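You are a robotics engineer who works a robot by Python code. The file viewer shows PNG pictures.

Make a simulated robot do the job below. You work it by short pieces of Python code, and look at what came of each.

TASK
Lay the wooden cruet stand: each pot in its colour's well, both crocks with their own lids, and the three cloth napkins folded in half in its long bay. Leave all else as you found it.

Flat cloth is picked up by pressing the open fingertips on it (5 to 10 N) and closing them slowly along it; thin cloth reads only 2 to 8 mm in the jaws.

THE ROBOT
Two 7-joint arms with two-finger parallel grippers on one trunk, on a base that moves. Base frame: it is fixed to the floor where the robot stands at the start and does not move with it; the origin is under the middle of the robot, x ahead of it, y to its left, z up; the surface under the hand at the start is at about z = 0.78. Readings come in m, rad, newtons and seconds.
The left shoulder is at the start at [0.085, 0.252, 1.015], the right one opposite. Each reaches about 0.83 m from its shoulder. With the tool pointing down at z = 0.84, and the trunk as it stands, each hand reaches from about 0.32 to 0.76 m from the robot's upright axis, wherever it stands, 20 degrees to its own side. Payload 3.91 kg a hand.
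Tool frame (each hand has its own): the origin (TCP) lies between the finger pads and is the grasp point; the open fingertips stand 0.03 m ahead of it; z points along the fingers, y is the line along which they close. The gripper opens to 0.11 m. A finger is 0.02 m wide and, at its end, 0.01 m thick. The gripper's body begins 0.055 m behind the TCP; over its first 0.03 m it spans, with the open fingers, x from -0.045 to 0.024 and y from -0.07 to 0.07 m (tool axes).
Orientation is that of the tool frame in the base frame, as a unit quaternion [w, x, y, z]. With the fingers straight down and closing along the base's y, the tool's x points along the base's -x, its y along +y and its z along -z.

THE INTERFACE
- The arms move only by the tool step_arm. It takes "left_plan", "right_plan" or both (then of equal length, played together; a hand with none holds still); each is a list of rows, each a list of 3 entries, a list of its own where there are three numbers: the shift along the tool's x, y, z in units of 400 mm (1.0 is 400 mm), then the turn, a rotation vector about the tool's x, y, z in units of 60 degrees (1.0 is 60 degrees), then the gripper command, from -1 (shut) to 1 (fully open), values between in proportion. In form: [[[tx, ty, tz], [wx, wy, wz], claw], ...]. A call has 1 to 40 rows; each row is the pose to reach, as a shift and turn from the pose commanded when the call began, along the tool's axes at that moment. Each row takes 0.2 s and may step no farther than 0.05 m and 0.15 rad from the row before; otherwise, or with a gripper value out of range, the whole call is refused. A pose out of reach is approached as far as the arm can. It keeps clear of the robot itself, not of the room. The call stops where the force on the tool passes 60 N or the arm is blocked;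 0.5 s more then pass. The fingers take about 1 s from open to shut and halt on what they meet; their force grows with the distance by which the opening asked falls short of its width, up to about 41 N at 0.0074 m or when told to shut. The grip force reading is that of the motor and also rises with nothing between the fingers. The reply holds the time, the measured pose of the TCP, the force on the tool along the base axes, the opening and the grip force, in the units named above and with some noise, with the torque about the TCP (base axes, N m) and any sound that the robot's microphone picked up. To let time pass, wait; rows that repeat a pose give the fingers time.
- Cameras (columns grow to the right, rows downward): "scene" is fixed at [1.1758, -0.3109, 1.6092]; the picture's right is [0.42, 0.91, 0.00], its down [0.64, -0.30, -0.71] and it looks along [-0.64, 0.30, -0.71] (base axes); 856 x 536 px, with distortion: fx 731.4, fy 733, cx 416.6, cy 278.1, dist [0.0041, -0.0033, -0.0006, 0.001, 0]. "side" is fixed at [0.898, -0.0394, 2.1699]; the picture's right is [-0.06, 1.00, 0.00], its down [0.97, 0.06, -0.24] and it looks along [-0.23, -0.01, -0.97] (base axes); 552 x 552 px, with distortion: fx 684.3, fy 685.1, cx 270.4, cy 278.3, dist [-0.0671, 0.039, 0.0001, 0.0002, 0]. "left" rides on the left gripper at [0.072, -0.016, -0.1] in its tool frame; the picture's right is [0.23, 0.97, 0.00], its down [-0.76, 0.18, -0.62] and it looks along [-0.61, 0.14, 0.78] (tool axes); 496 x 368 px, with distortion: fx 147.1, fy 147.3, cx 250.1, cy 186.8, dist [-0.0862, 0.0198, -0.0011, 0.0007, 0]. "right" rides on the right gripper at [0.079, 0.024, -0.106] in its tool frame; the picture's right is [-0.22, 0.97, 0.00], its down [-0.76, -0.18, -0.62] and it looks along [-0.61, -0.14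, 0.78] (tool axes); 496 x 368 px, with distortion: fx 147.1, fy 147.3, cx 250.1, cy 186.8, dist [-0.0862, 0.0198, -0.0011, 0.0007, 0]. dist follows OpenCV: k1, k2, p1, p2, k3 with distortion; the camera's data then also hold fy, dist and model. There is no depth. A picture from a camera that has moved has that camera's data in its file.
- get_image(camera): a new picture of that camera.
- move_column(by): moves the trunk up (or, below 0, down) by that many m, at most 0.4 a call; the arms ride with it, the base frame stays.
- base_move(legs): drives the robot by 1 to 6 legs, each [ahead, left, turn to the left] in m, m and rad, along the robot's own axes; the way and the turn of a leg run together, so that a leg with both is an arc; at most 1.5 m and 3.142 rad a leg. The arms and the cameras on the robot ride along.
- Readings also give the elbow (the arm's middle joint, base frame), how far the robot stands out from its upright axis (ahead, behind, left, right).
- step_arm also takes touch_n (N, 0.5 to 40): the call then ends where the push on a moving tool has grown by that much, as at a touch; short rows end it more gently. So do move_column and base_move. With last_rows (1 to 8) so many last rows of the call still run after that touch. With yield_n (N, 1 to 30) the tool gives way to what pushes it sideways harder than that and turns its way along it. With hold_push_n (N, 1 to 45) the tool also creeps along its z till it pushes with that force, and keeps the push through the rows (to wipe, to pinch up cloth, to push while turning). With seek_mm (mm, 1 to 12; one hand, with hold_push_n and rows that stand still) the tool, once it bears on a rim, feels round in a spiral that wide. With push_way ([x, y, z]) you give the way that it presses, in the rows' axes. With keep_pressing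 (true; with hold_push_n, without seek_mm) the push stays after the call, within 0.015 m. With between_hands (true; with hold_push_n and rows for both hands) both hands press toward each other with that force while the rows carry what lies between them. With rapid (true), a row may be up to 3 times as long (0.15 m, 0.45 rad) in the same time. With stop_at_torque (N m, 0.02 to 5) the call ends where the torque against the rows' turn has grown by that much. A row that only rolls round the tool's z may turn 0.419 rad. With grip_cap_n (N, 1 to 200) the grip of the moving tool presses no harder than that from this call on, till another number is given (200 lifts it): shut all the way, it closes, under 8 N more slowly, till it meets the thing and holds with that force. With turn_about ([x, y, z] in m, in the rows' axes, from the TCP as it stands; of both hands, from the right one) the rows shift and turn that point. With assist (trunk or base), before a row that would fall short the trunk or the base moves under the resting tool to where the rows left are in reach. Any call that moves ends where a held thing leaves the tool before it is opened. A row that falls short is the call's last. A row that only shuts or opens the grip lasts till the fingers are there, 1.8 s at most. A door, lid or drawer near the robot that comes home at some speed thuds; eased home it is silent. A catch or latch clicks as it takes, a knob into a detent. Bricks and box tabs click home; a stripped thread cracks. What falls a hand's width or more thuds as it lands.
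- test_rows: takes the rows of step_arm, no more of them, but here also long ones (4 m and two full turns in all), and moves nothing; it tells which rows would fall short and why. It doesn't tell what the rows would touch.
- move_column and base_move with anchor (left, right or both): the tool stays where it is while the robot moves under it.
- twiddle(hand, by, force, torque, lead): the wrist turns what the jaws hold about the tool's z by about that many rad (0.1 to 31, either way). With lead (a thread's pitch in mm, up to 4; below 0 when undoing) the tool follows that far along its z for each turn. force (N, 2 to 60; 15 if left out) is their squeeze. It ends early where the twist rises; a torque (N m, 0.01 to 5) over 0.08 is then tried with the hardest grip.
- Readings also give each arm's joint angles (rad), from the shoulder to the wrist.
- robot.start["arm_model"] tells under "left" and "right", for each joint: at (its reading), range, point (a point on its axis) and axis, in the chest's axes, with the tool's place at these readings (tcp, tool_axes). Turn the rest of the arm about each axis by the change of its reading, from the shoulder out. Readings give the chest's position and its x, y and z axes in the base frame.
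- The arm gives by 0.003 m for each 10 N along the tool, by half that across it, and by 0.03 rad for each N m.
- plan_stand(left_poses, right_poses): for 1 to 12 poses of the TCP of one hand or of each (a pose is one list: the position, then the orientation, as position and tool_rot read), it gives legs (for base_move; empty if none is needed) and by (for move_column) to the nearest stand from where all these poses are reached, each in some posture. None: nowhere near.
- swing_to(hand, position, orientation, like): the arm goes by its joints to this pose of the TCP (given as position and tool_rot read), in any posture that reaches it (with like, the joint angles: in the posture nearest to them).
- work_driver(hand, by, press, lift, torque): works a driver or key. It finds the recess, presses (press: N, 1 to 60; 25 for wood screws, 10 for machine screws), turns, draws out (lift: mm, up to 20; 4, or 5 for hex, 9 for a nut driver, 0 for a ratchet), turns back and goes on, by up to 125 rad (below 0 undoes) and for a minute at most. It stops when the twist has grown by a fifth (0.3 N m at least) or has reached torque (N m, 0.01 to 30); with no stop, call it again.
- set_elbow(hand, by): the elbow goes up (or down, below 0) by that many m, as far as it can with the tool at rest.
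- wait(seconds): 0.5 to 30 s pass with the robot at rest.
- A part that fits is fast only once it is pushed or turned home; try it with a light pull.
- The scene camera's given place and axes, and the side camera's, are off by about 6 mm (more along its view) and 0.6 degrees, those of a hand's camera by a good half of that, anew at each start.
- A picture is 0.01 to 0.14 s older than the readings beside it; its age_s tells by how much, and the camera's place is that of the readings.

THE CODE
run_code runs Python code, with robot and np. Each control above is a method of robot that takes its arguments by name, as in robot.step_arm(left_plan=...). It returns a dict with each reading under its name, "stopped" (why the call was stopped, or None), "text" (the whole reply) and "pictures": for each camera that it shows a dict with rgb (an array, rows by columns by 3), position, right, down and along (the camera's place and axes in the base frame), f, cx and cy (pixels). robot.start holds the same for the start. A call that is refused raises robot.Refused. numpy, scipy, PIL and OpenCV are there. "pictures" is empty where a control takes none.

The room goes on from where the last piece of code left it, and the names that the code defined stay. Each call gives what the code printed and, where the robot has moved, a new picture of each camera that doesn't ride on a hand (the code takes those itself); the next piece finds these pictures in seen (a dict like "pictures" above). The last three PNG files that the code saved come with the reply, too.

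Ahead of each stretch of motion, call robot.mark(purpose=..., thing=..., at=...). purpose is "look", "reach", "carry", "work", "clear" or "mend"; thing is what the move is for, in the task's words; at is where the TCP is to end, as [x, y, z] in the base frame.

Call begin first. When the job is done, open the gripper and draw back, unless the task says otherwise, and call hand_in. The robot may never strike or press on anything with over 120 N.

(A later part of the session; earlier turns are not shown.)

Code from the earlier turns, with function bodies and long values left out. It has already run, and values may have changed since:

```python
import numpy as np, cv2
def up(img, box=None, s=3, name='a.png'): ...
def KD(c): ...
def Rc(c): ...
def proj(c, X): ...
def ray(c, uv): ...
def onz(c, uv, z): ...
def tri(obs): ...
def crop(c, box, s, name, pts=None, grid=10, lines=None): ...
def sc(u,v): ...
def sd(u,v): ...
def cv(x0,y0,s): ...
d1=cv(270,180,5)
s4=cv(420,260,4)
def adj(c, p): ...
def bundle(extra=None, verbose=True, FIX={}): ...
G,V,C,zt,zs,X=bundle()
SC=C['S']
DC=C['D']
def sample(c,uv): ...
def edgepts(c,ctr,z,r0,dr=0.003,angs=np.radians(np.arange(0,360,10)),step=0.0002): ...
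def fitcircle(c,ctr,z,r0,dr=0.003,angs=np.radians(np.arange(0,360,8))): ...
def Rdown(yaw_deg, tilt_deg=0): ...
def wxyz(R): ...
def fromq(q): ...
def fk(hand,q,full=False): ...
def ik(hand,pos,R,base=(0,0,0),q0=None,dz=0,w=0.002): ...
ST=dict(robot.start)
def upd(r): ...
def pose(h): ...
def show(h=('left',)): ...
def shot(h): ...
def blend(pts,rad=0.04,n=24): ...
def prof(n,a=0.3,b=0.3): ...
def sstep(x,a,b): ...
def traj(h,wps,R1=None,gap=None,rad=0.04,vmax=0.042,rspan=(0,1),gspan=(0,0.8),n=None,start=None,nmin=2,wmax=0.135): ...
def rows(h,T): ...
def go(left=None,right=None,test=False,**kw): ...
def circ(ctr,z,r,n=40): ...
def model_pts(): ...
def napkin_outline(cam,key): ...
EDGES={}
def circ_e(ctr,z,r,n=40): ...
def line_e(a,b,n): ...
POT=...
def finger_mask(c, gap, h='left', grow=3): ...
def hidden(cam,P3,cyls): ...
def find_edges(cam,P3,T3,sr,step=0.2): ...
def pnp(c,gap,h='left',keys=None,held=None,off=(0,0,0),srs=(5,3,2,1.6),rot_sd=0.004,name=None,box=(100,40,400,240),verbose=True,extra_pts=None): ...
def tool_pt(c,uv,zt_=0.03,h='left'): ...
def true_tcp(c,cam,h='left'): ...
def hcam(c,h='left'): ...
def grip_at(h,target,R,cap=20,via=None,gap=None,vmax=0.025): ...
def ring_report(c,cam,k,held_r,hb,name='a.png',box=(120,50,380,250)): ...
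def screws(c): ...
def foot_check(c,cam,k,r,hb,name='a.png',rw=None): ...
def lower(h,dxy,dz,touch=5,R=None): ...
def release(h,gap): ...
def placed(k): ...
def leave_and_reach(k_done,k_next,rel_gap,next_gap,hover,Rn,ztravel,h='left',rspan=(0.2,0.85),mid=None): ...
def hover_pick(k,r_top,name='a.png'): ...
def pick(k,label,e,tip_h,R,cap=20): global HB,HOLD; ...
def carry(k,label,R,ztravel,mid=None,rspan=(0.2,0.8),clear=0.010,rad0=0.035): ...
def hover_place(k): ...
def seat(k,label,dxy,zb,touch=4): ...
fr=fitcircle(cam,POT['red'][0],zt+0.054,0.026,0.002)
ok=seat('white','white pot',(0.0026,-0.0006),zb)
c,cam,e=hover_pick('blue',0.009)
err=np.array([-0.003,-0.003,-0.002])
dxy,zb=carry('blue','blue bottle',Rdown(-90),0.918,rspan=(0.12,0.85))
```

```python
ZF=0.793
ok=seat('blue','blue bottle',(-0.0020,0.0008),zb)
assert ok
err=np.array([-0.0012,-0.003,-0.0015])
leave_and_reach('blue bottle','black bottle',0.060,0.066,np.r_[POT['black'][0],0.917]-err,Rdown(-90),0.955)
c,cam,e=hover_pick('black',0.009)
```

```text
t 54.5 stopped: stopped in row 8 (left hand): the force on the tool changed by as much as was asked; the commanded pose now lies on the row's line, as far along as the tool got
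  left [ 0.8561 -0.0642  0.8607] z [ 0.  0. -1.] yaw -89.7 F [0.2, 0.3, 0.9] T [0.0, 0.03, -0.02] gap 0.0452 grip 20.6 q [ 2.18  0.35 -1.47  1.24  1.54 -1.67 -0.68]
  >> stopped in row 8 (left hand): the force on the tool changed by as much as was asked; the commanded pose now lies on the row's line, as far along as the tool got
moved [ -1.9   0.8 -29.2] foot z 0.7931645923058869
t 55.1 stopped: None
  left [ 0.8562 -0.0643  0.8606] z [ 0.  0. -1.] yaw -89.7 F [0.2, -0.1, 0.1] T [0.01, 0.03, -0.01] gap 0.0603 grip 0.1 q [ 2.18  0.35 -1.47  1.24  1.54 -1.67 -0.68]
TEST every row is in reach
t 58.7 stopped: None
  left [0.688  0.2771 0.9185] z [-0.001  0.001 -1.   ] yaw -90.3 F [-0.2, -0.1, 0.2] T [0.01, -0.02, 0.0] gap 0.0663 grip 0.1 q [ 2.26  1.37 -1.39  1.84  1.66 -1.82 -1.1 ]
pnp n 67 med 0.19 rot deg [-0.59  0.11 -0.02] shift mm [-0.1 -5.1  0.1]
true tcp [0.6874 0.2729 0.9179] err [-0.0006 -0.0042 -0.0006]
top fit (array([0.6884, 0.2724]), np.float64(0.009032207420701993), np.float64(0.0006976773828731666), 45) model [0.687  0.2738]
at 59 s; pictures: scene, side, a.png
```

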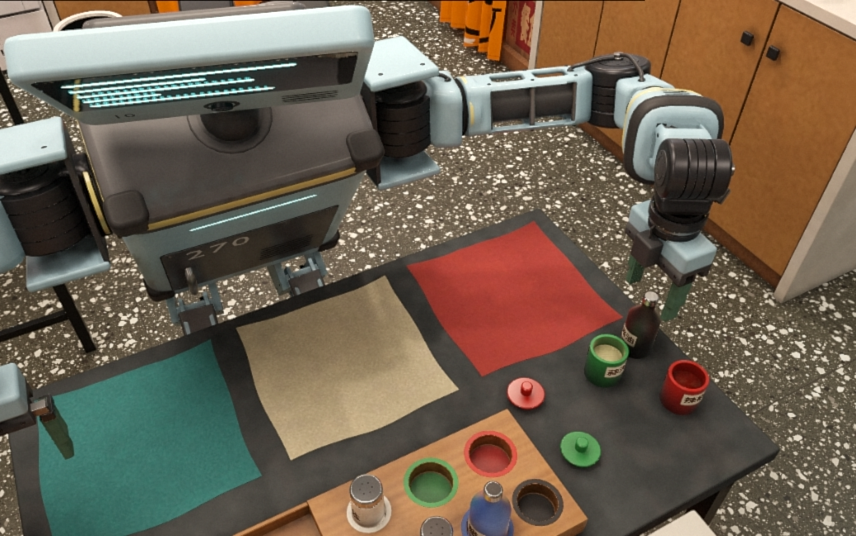

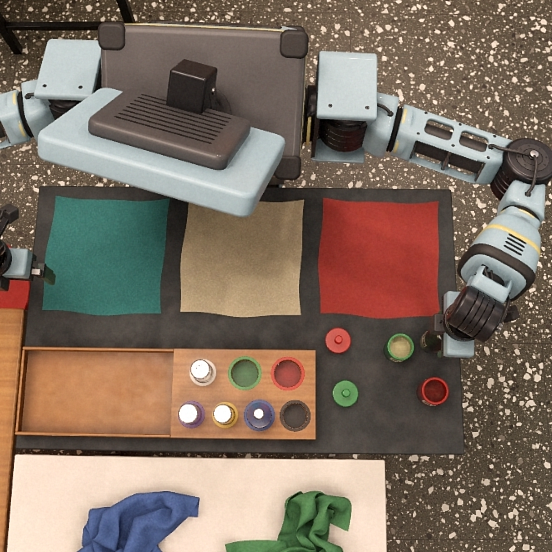

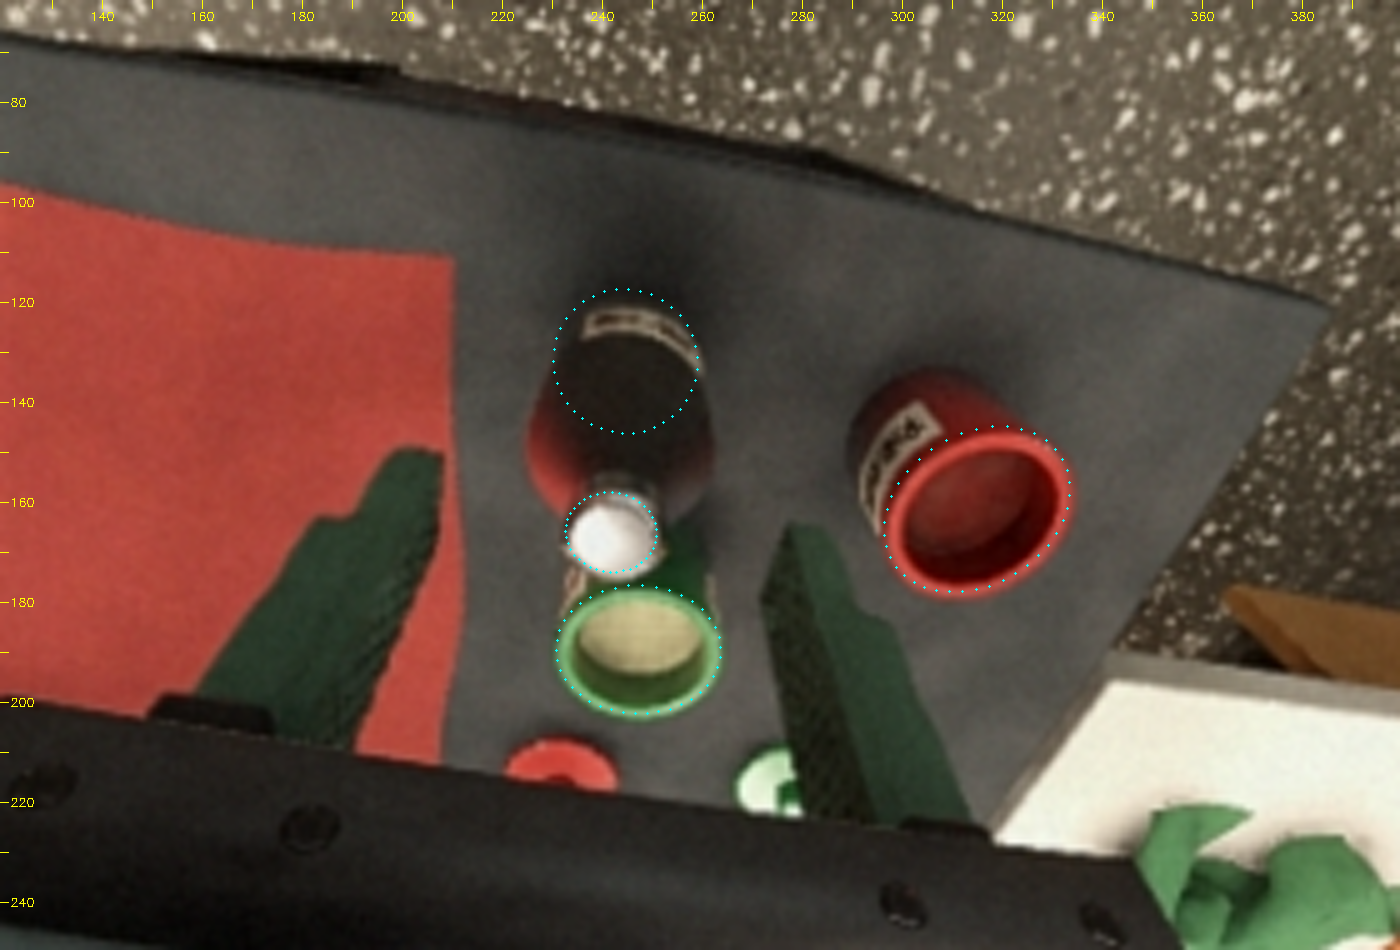

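```python
POT['black'][0]=np.array([0.688,0.2727])
pick('black','black bottle',e,0.036,Rdown(-90))
assert 0.04<ST['left_finger_gap']<0.05
err=np.array([-0.002,-0.004,-0.002])
dxy,zb=carry('black','black bottle',Rdown(-90),0.942,rad0=0.03)
```

```text
t 61.1 stopped: None
  left [0.689  0.2762 0.8487] z [ 0.004  0.001 -1.   ] yaw -89.7 F [-0.1, 0.1, 0.0] T [0.02, 0.01, 0.0] gap 0.0455 grip 20.9 q [ 2.17  1.4  -1.5   1.87  1.58 -1.63 -1.09]
HB 0.06646089725137827 pot in tool [ 0.0007 -0.0004 -0.    ]
TEST every row is in reach
t 64.3 stopped: None
  left [0.8522 0.006  0.8912] z [-0.004 -0.001 -1.   ] yaw -90.2 F [0.1, 0.1, -1.4] T [-0.01, 0.01, 0.01] gap 0.0452 grip 19.9 q [ 2.26  0.52 -1.51  1.31  1.61 -1.69 -0.77]
pnp n 134 med 0.2 rot deg [ 0.1   0.31 -0.09] shift mm [-1.6 -3.5 -3. ]
true tcp [0.85   0.0022 0.8884] tilt [-0.0071 -0.0039 -1.    ] bottom [0.8495 0.0026 0.8219] well-bottom mm [ 0.4 -0.4]
foot seen off model by mm [-0.3  0.5] n 29 res 0.12
at 64 s; pictures: scene, side, a.png, b.png
```

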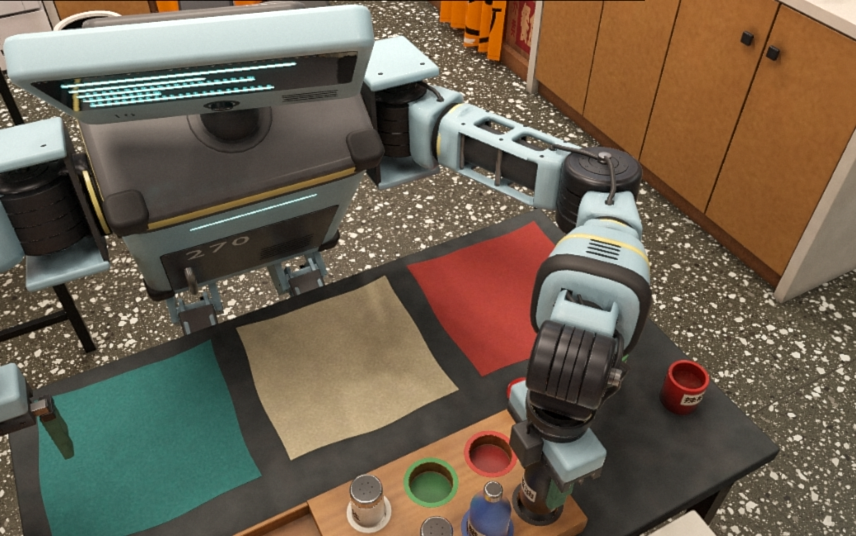

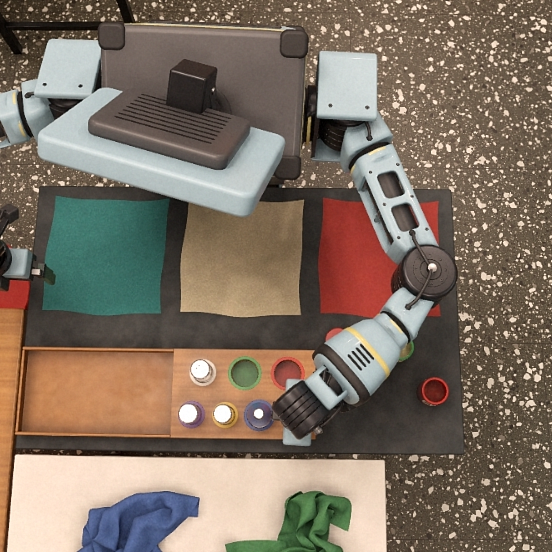

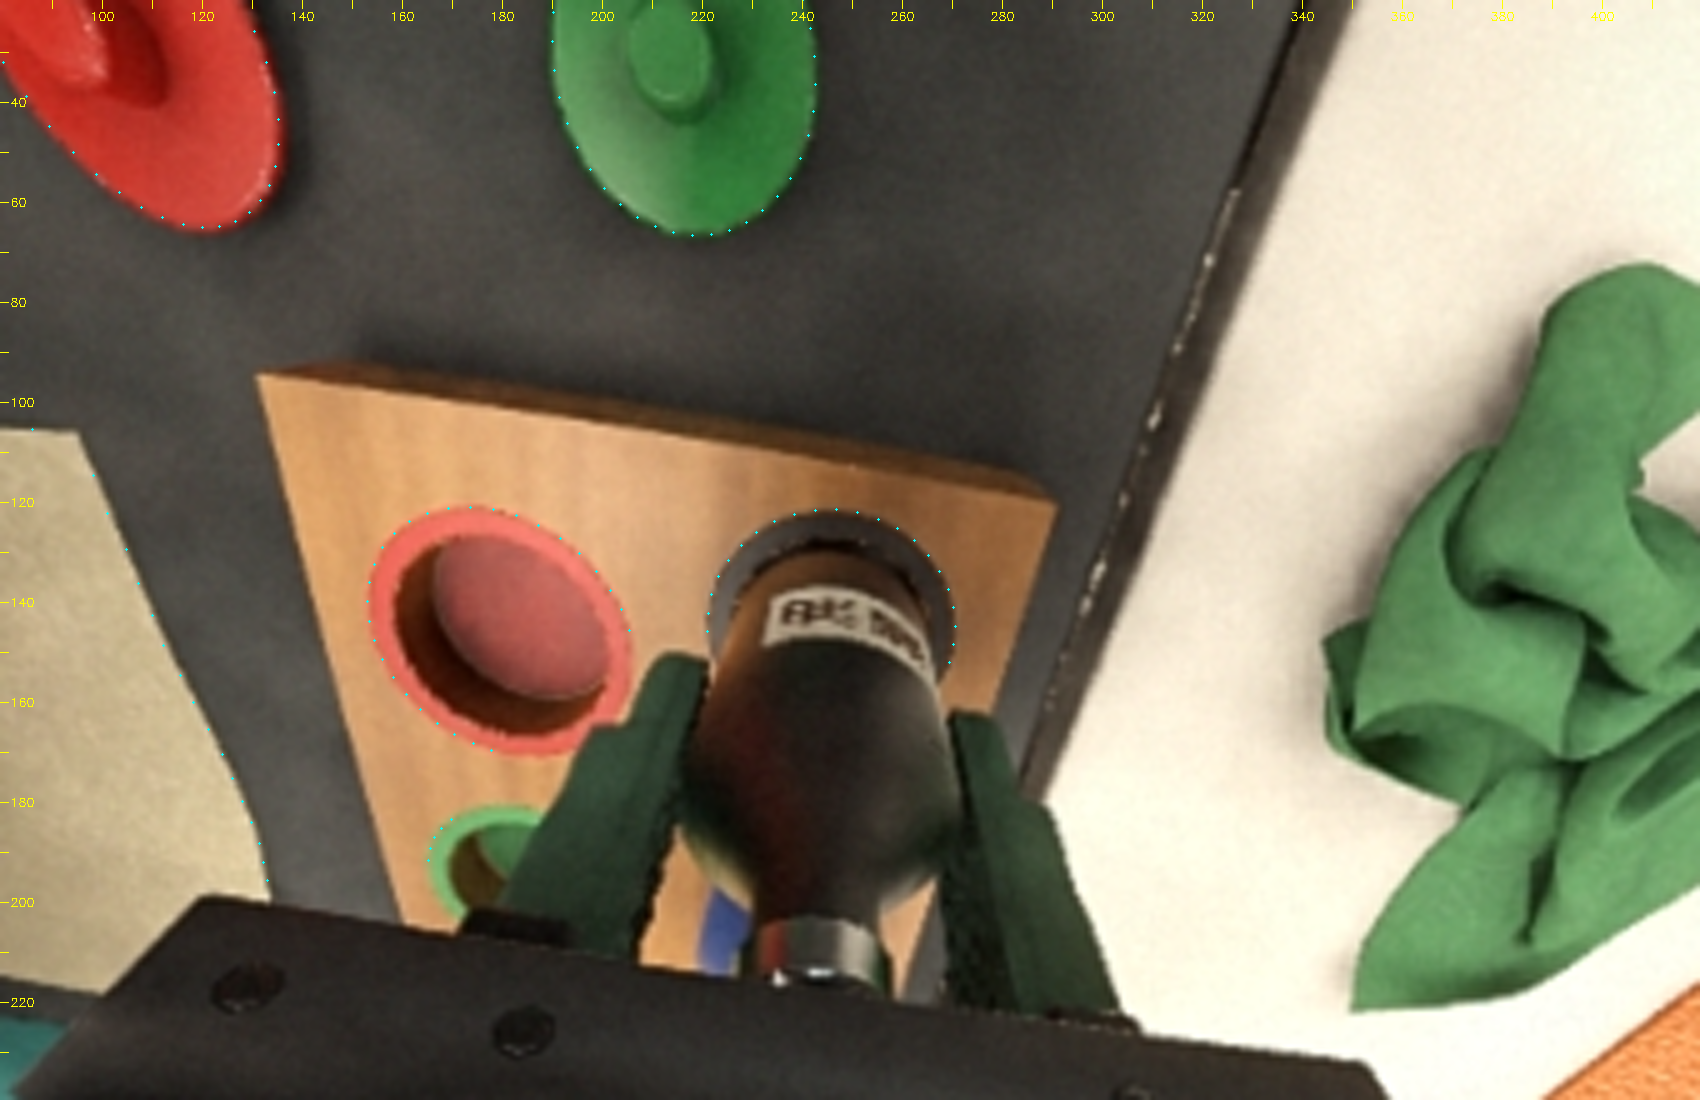

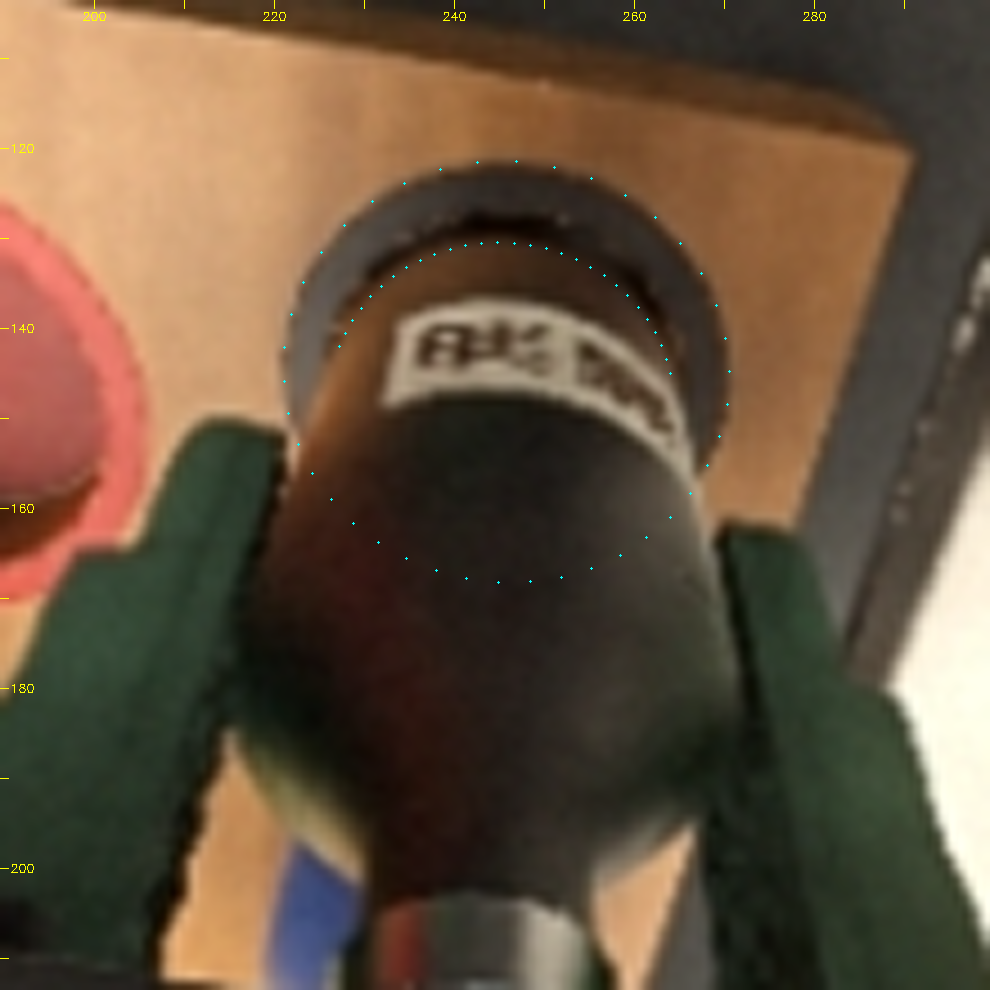

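```python
ok=seat('black','black bottle',(0.0006,-0.0007),zb)
assert ok
err=np.array([-0.0017,-0.0035,-0.0017])
POT['green'][0]=np.array([0.707,0.2025])
leave_and_reach('black bottle','green crock',0.060,0.074,np.r_[POT['green'][0],0.884]-err,Rdown(0),0.957,rspan=(0.25,0.95))
c,cam,e=hover_pick('green',0.026)
```

```text
t 66.6 stopped: stopped in row 8 (left hand): the force on the tool changed by as much as was asked; the commanded pose now lies on the row's line, as far along as the tool got
  left [0.8524 0.0055 0.8615] z [-0.004 -0.001 -1.   ] yaw -90.2 F [-0.5, -0.3, 0.5] T [0.04, -0.08, -0.02] gap 0.0452 grip 20.0 q [ 2.2   0.52 -1.51  1.32  1.58 -1.65 -0.77]
  >> stopped in row 8 (left hand): the force on the tool changed by as much as was asked; the commanded pose now lies on the row's line, as far along as the tool got
moved [  0.2  -0.5 -29.7] foot z 0.7922108178416745
t 67.1 stopped: None
  left [0.8524 0.0055 0.8614] z [-0.003  0.    -1.   ] yaw -90.2 F [-0.3, -0.2, -0.1] T [0.02, -0.03, -0.01] gap 0.0603 grip 0.1 q [ 2.2   0.52 -1.51  1.33  1.58 -1.65 -0.77]
TEST every row is in reach
t 72.6 stopped: None
  left [0.7082 0.2059 0.8859] z [ 0.002 -0.    -1.   ] yaw -0.1 F [0.9, 0.4, 0.7] T [-0.06, 0.13, -0.02] gap 0.0733 grip 0.1 q [ 2.27  1.24 -1.5   1.91  1.65 -1.7   0.67]
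pnp n 151 med 0.21 rot deg [-0.06  0.22 -0.21] shift mm [-1.9 -2.3 -1.4]
true tcp [0.7063 0.2031 0.8844] err [-0.0019 -0.0028 -0.0015]
top fit (array([0.7072, 0.2029]), np.float64(0.025895850215025985), np.float64(0.0005418368379966509), 45) model [0.707  0.2025]
at 73 s; pictures: scene, side, a.png
```

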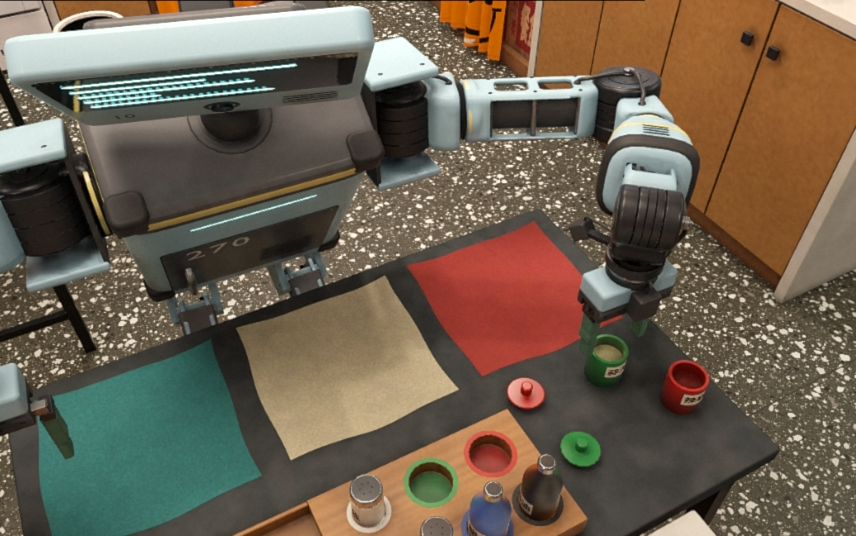

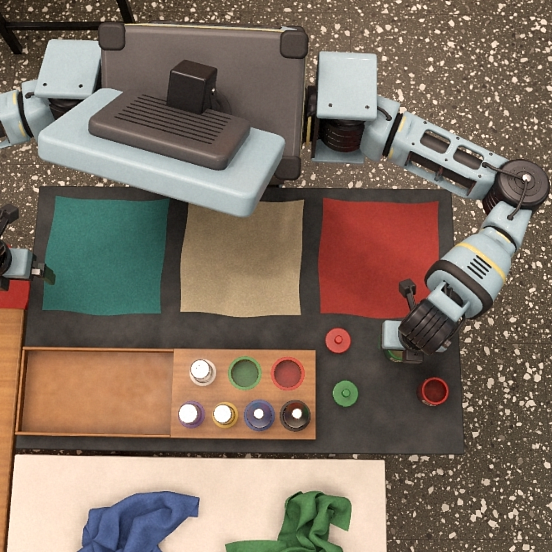

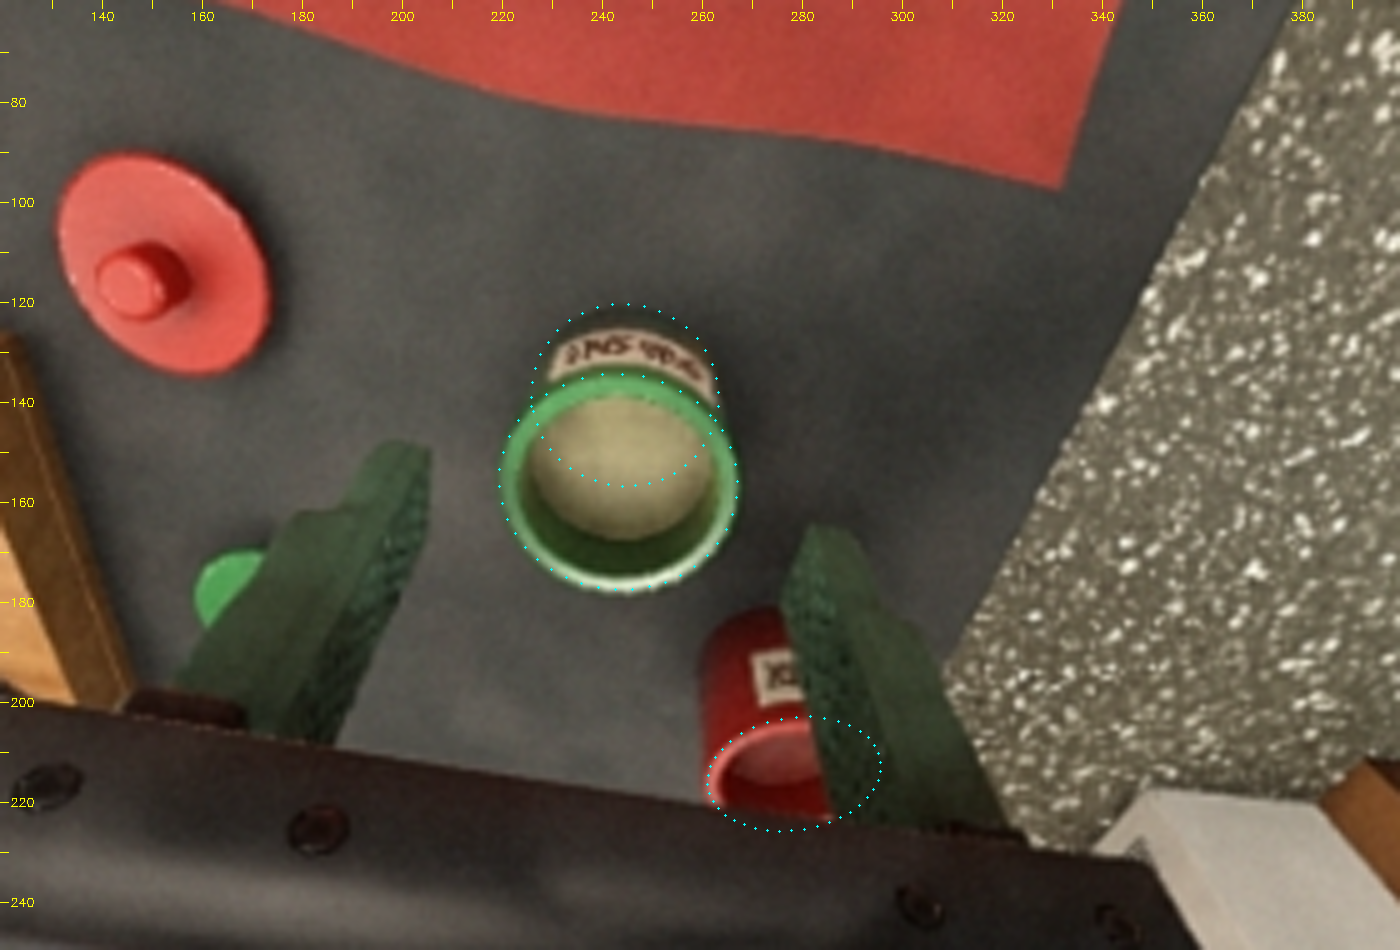

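```python
POT['green'][0]=np.array([0.7071,0.2028])
pick('green','green crock',e,0.028,Rdown(0))
assert 0.048<ST['left_finger_gap']<0.056
err=np.array([-0.003,-0.003,-0.002])
dxy,zb=carry('green','green crock',Rdown(0),0.908)
```

```text
t 74.9 stopped: None
  left [0.7093 0.2054 0.8409] z [ 0.002  0.    -1.   ] yaw -0.0 F [0.7, 0.5, 0.8] T [-0.02, 0.08, 0.0] gap 0.0517 grip 12.5 q [ 2.2   1.25 -1.56  1.92  1.59 -1.6   0.67]
HB 0.05782950043284496 pot in tool [ 0.0003  0.0002 -0.    ]
TEST every row is in reach
t 77.8 stopped: None
  left [ 0.7767 -0.0982  0.8832] z [-0.004 -0.004 -1.   ] yaw -0.0 F [1.1, 0.0, -0.9] T [-0.01, 0.18, -0.01] gap 0.0517 grip 20.2 q [ 2.27  0.42 -1.54  1.58  1.66 -1.64  1.17]
pnp n 189 med 0.21 rot deg [-0.27  0.73  0.18] shift mm [-3.2 -0.4 -1.4]
true tcp [ 0.7734 -0.1002  0.8815] tilt [-0.0061 -0.0166 -0.9998] bottom [ 0.7728 -0.1012  0.8237] well-bottom mm [-0.1 -0.1]
foot seen off model by mm [0.7 0.3] n 29 res 0.12
at 78 s; pictures: scene, side, a.png, b.png
```

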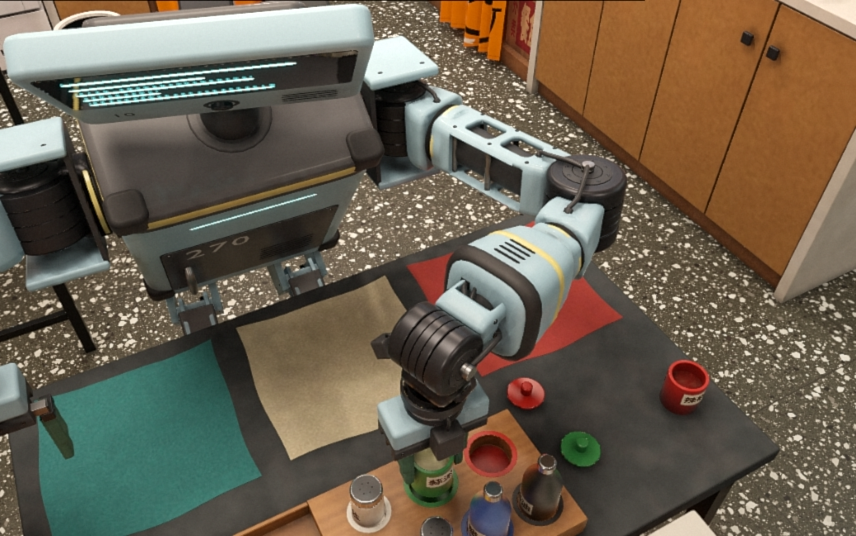

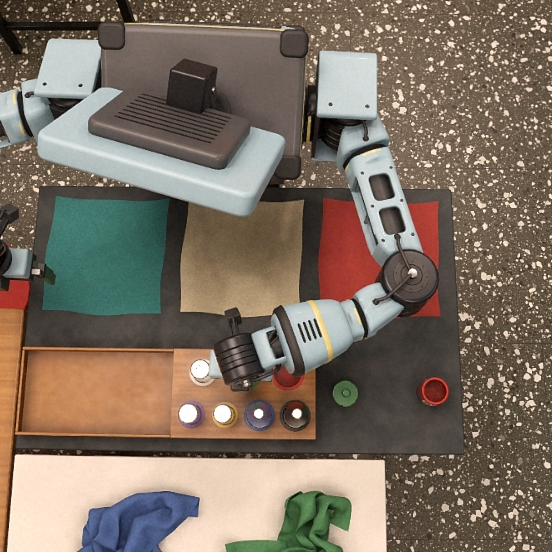

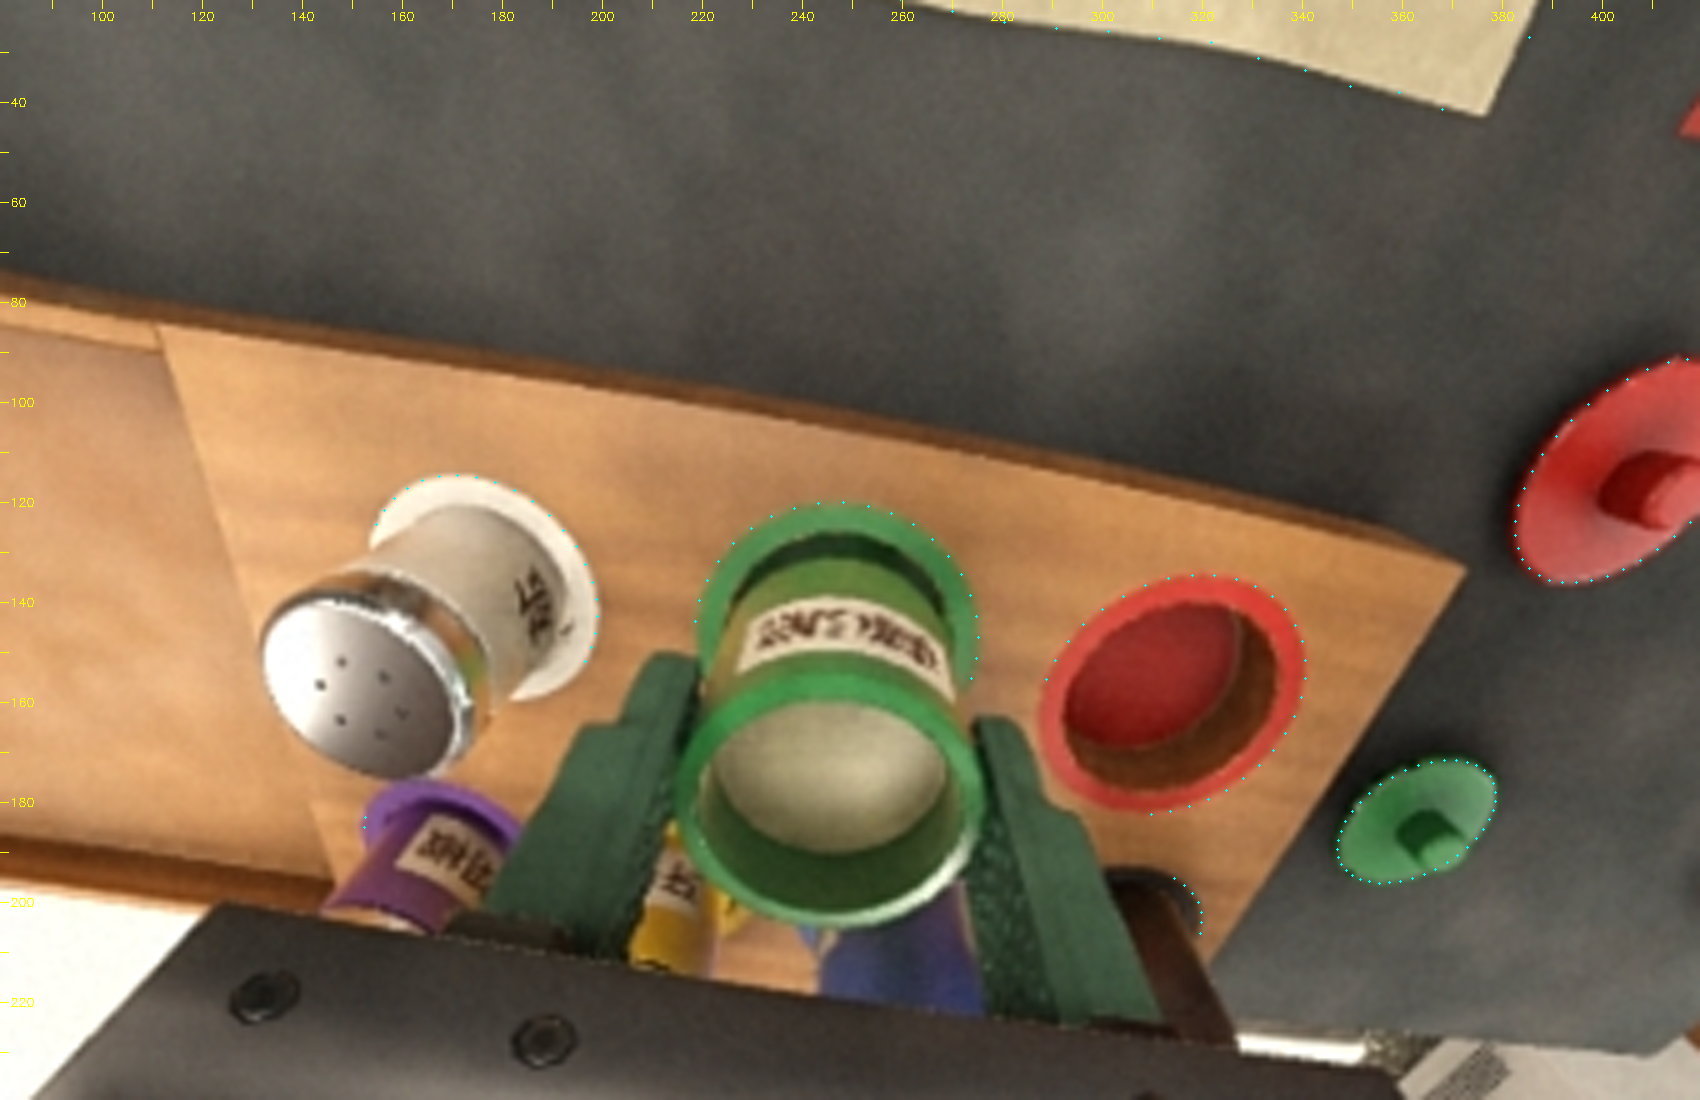

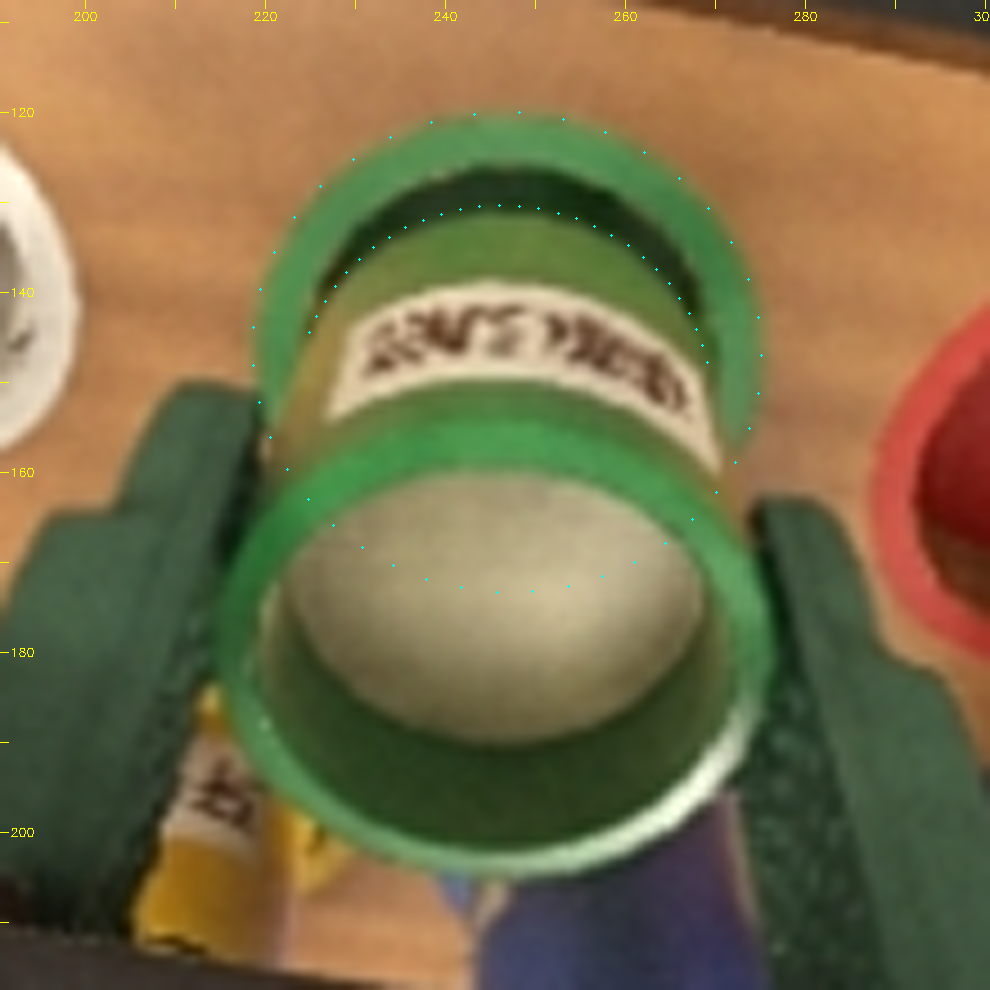

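```python
ok=seat('green','green crock',(-0.0004,-0.0002),zb)
assert ok
err=np.array([-0.0017,-0.003,-0.0017])
leave_and_reach('green crock','red crock',0.064,0.074,np.r_[POT['red'][0],0.884]-err,Rdown(0),0.912)
c,cam,e=hover_pick('red',0.026)
```

```text
t 80.0 stopped: stopped in row 8 (left hand): the force on the tool changed by as much as was asked; the commanded pose now lies on the row's line, as far along as the tool got
  left [ 0.7763 -0.0973  0.8532] z [-0.002 -0.002 -1.   ] yaw -0.0 F [0.1, 0.4, 0.6] T [0.0, -0.05, 0.0] gap 0.0517 grip 20.3 q [ 2.22  0.42 -1.56  1.6   1.61 -1.6   1.18]
  >> stopped in row 8 (left hand): the force on the tool changed by as much as was asked; the commanded pose now lies on the row's line, as far along as the tool got
moved [ -0.4   0.9 -30. ] foot z 0.7936594156477303
t 80.5 stopped: None
  left [ 0.7758 -0.0985  0.8533] z [-0.002 -0.002 -1.   ] yaw -0.0 F [-0.2, 0.2, -0.1] T [-0.02, -0.04, -0.01] gap 0.0637 grip 0.0 q [ 2.22  0.42 -1.56  1.6   1.61 -1.6   1.18]
TEST every row is in reach
t 83.8 stopped: None
  left [0.7898 0.2749 0.8855] z [-0.002  0.002 -1.   ] yaw 0.3 F [-0.2, 0.3, 0.5] T [-0.03, -0.02, -0.01] gap 0.0736 grip 0.0 q [ 2.24  1.1  -1.5   1.44  1.58 -1.71  0.35]
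pnp n 64 med 0.2 rot deg [ 0.06  0.1  -0.1 ] shift mm [-2.2 -3.  -2.5]
true tcp [0.7877 0.2717 0.8831] err [-0.0021 -0.0032 -0.0024]
top fit (array([0.7882, 0.2723]), np.float64(0.023947975952443953), np.float64(0.0007344679742009211), 45) model [0.7892 0.2715]
at 84 s; pictures: scene, side, a.png
```

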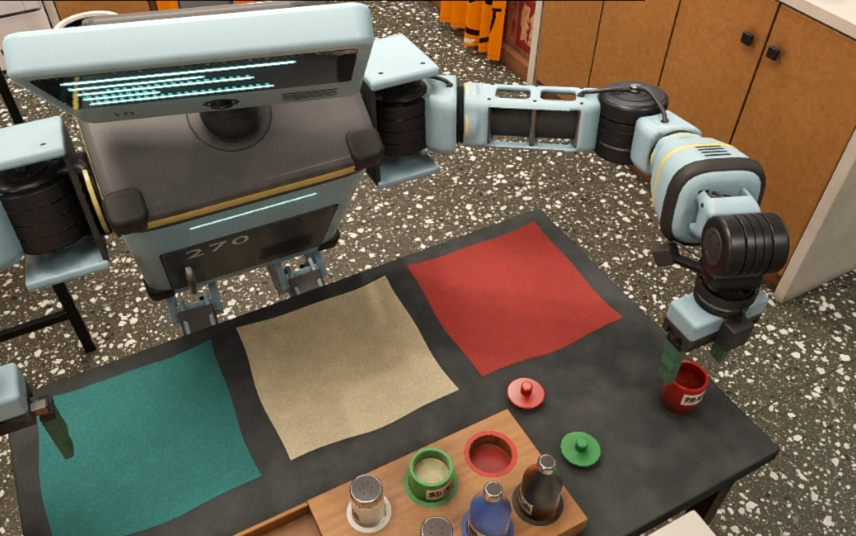

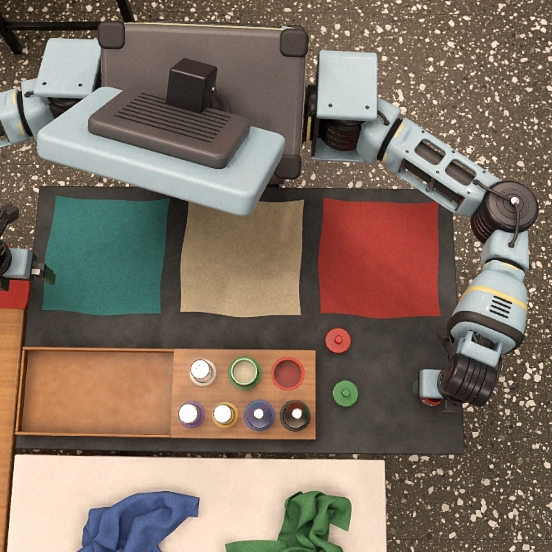

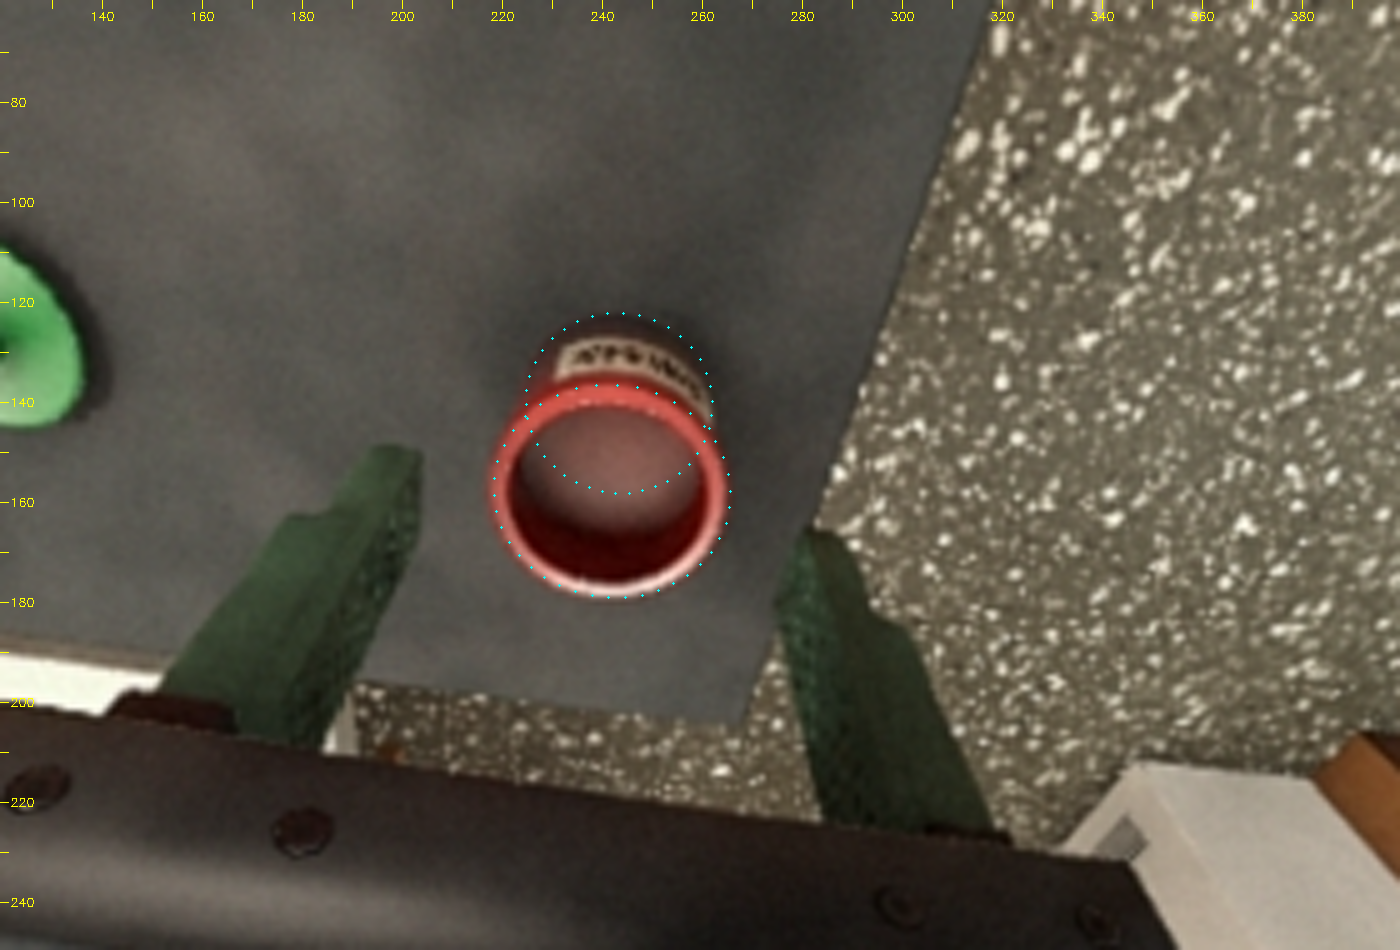

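```python
POT['red'][0]=np.array([0.7893,0.2709])
pick('red','red crock',e,0.028,Rdown(0))
assert 0.048<ST['left_finger_gap']<0.056
err=np.array([-0.003,-0.003,-0.002])
dxy,zb=carry('red','red crock',Rdown(0),0.906)
```

```text
t 86.3 stopped: None
  left [0.7914 0.2737 0.8421] z [-0.002  0.002 -1.   ] yaw -0.2 F [-0.2, 0.6, 0.3] T [-0.04, -0.02, -0.01] gap 0.0515 grip 20.7 q [ 2.15  1.1  -1.5   1.45  1.56 -1.62  0.34]
HB 0.058071867577885516 pot in tool [-0.      0.0004  0.    ]
TEST every row is in reach
t 89.0 stopped: None
  left [ 0.7722 -0.0131  0.8836] z [-0.002 -0.002 -1.   ] yaw -0.1 F [-0.4, 0.3, -1.2] T [-0.02, -0.07, -0.01] gap 0.0515 grip 21.2 q [ 2.26  0.64 -1.52  1.71  1.66 -1.66  1.07]
pnp n 187 med 0.2 rot deg [-0.06  0.38  0.05] shift mm [-3.  -2.  -2.7]
true tcp [ 0.7692 -0.016   0.8808] tilt [-0.0018 -0.0079 -1.    ] bottom [ 0.7691 -0.0164  0.8228] well-bottom mm [-0.3 -0. ]
foot seen off model by mm [-0.  -0.1] n 29 res 0.1
at 89 s; pictures: scene, side, a.png, b.png
```

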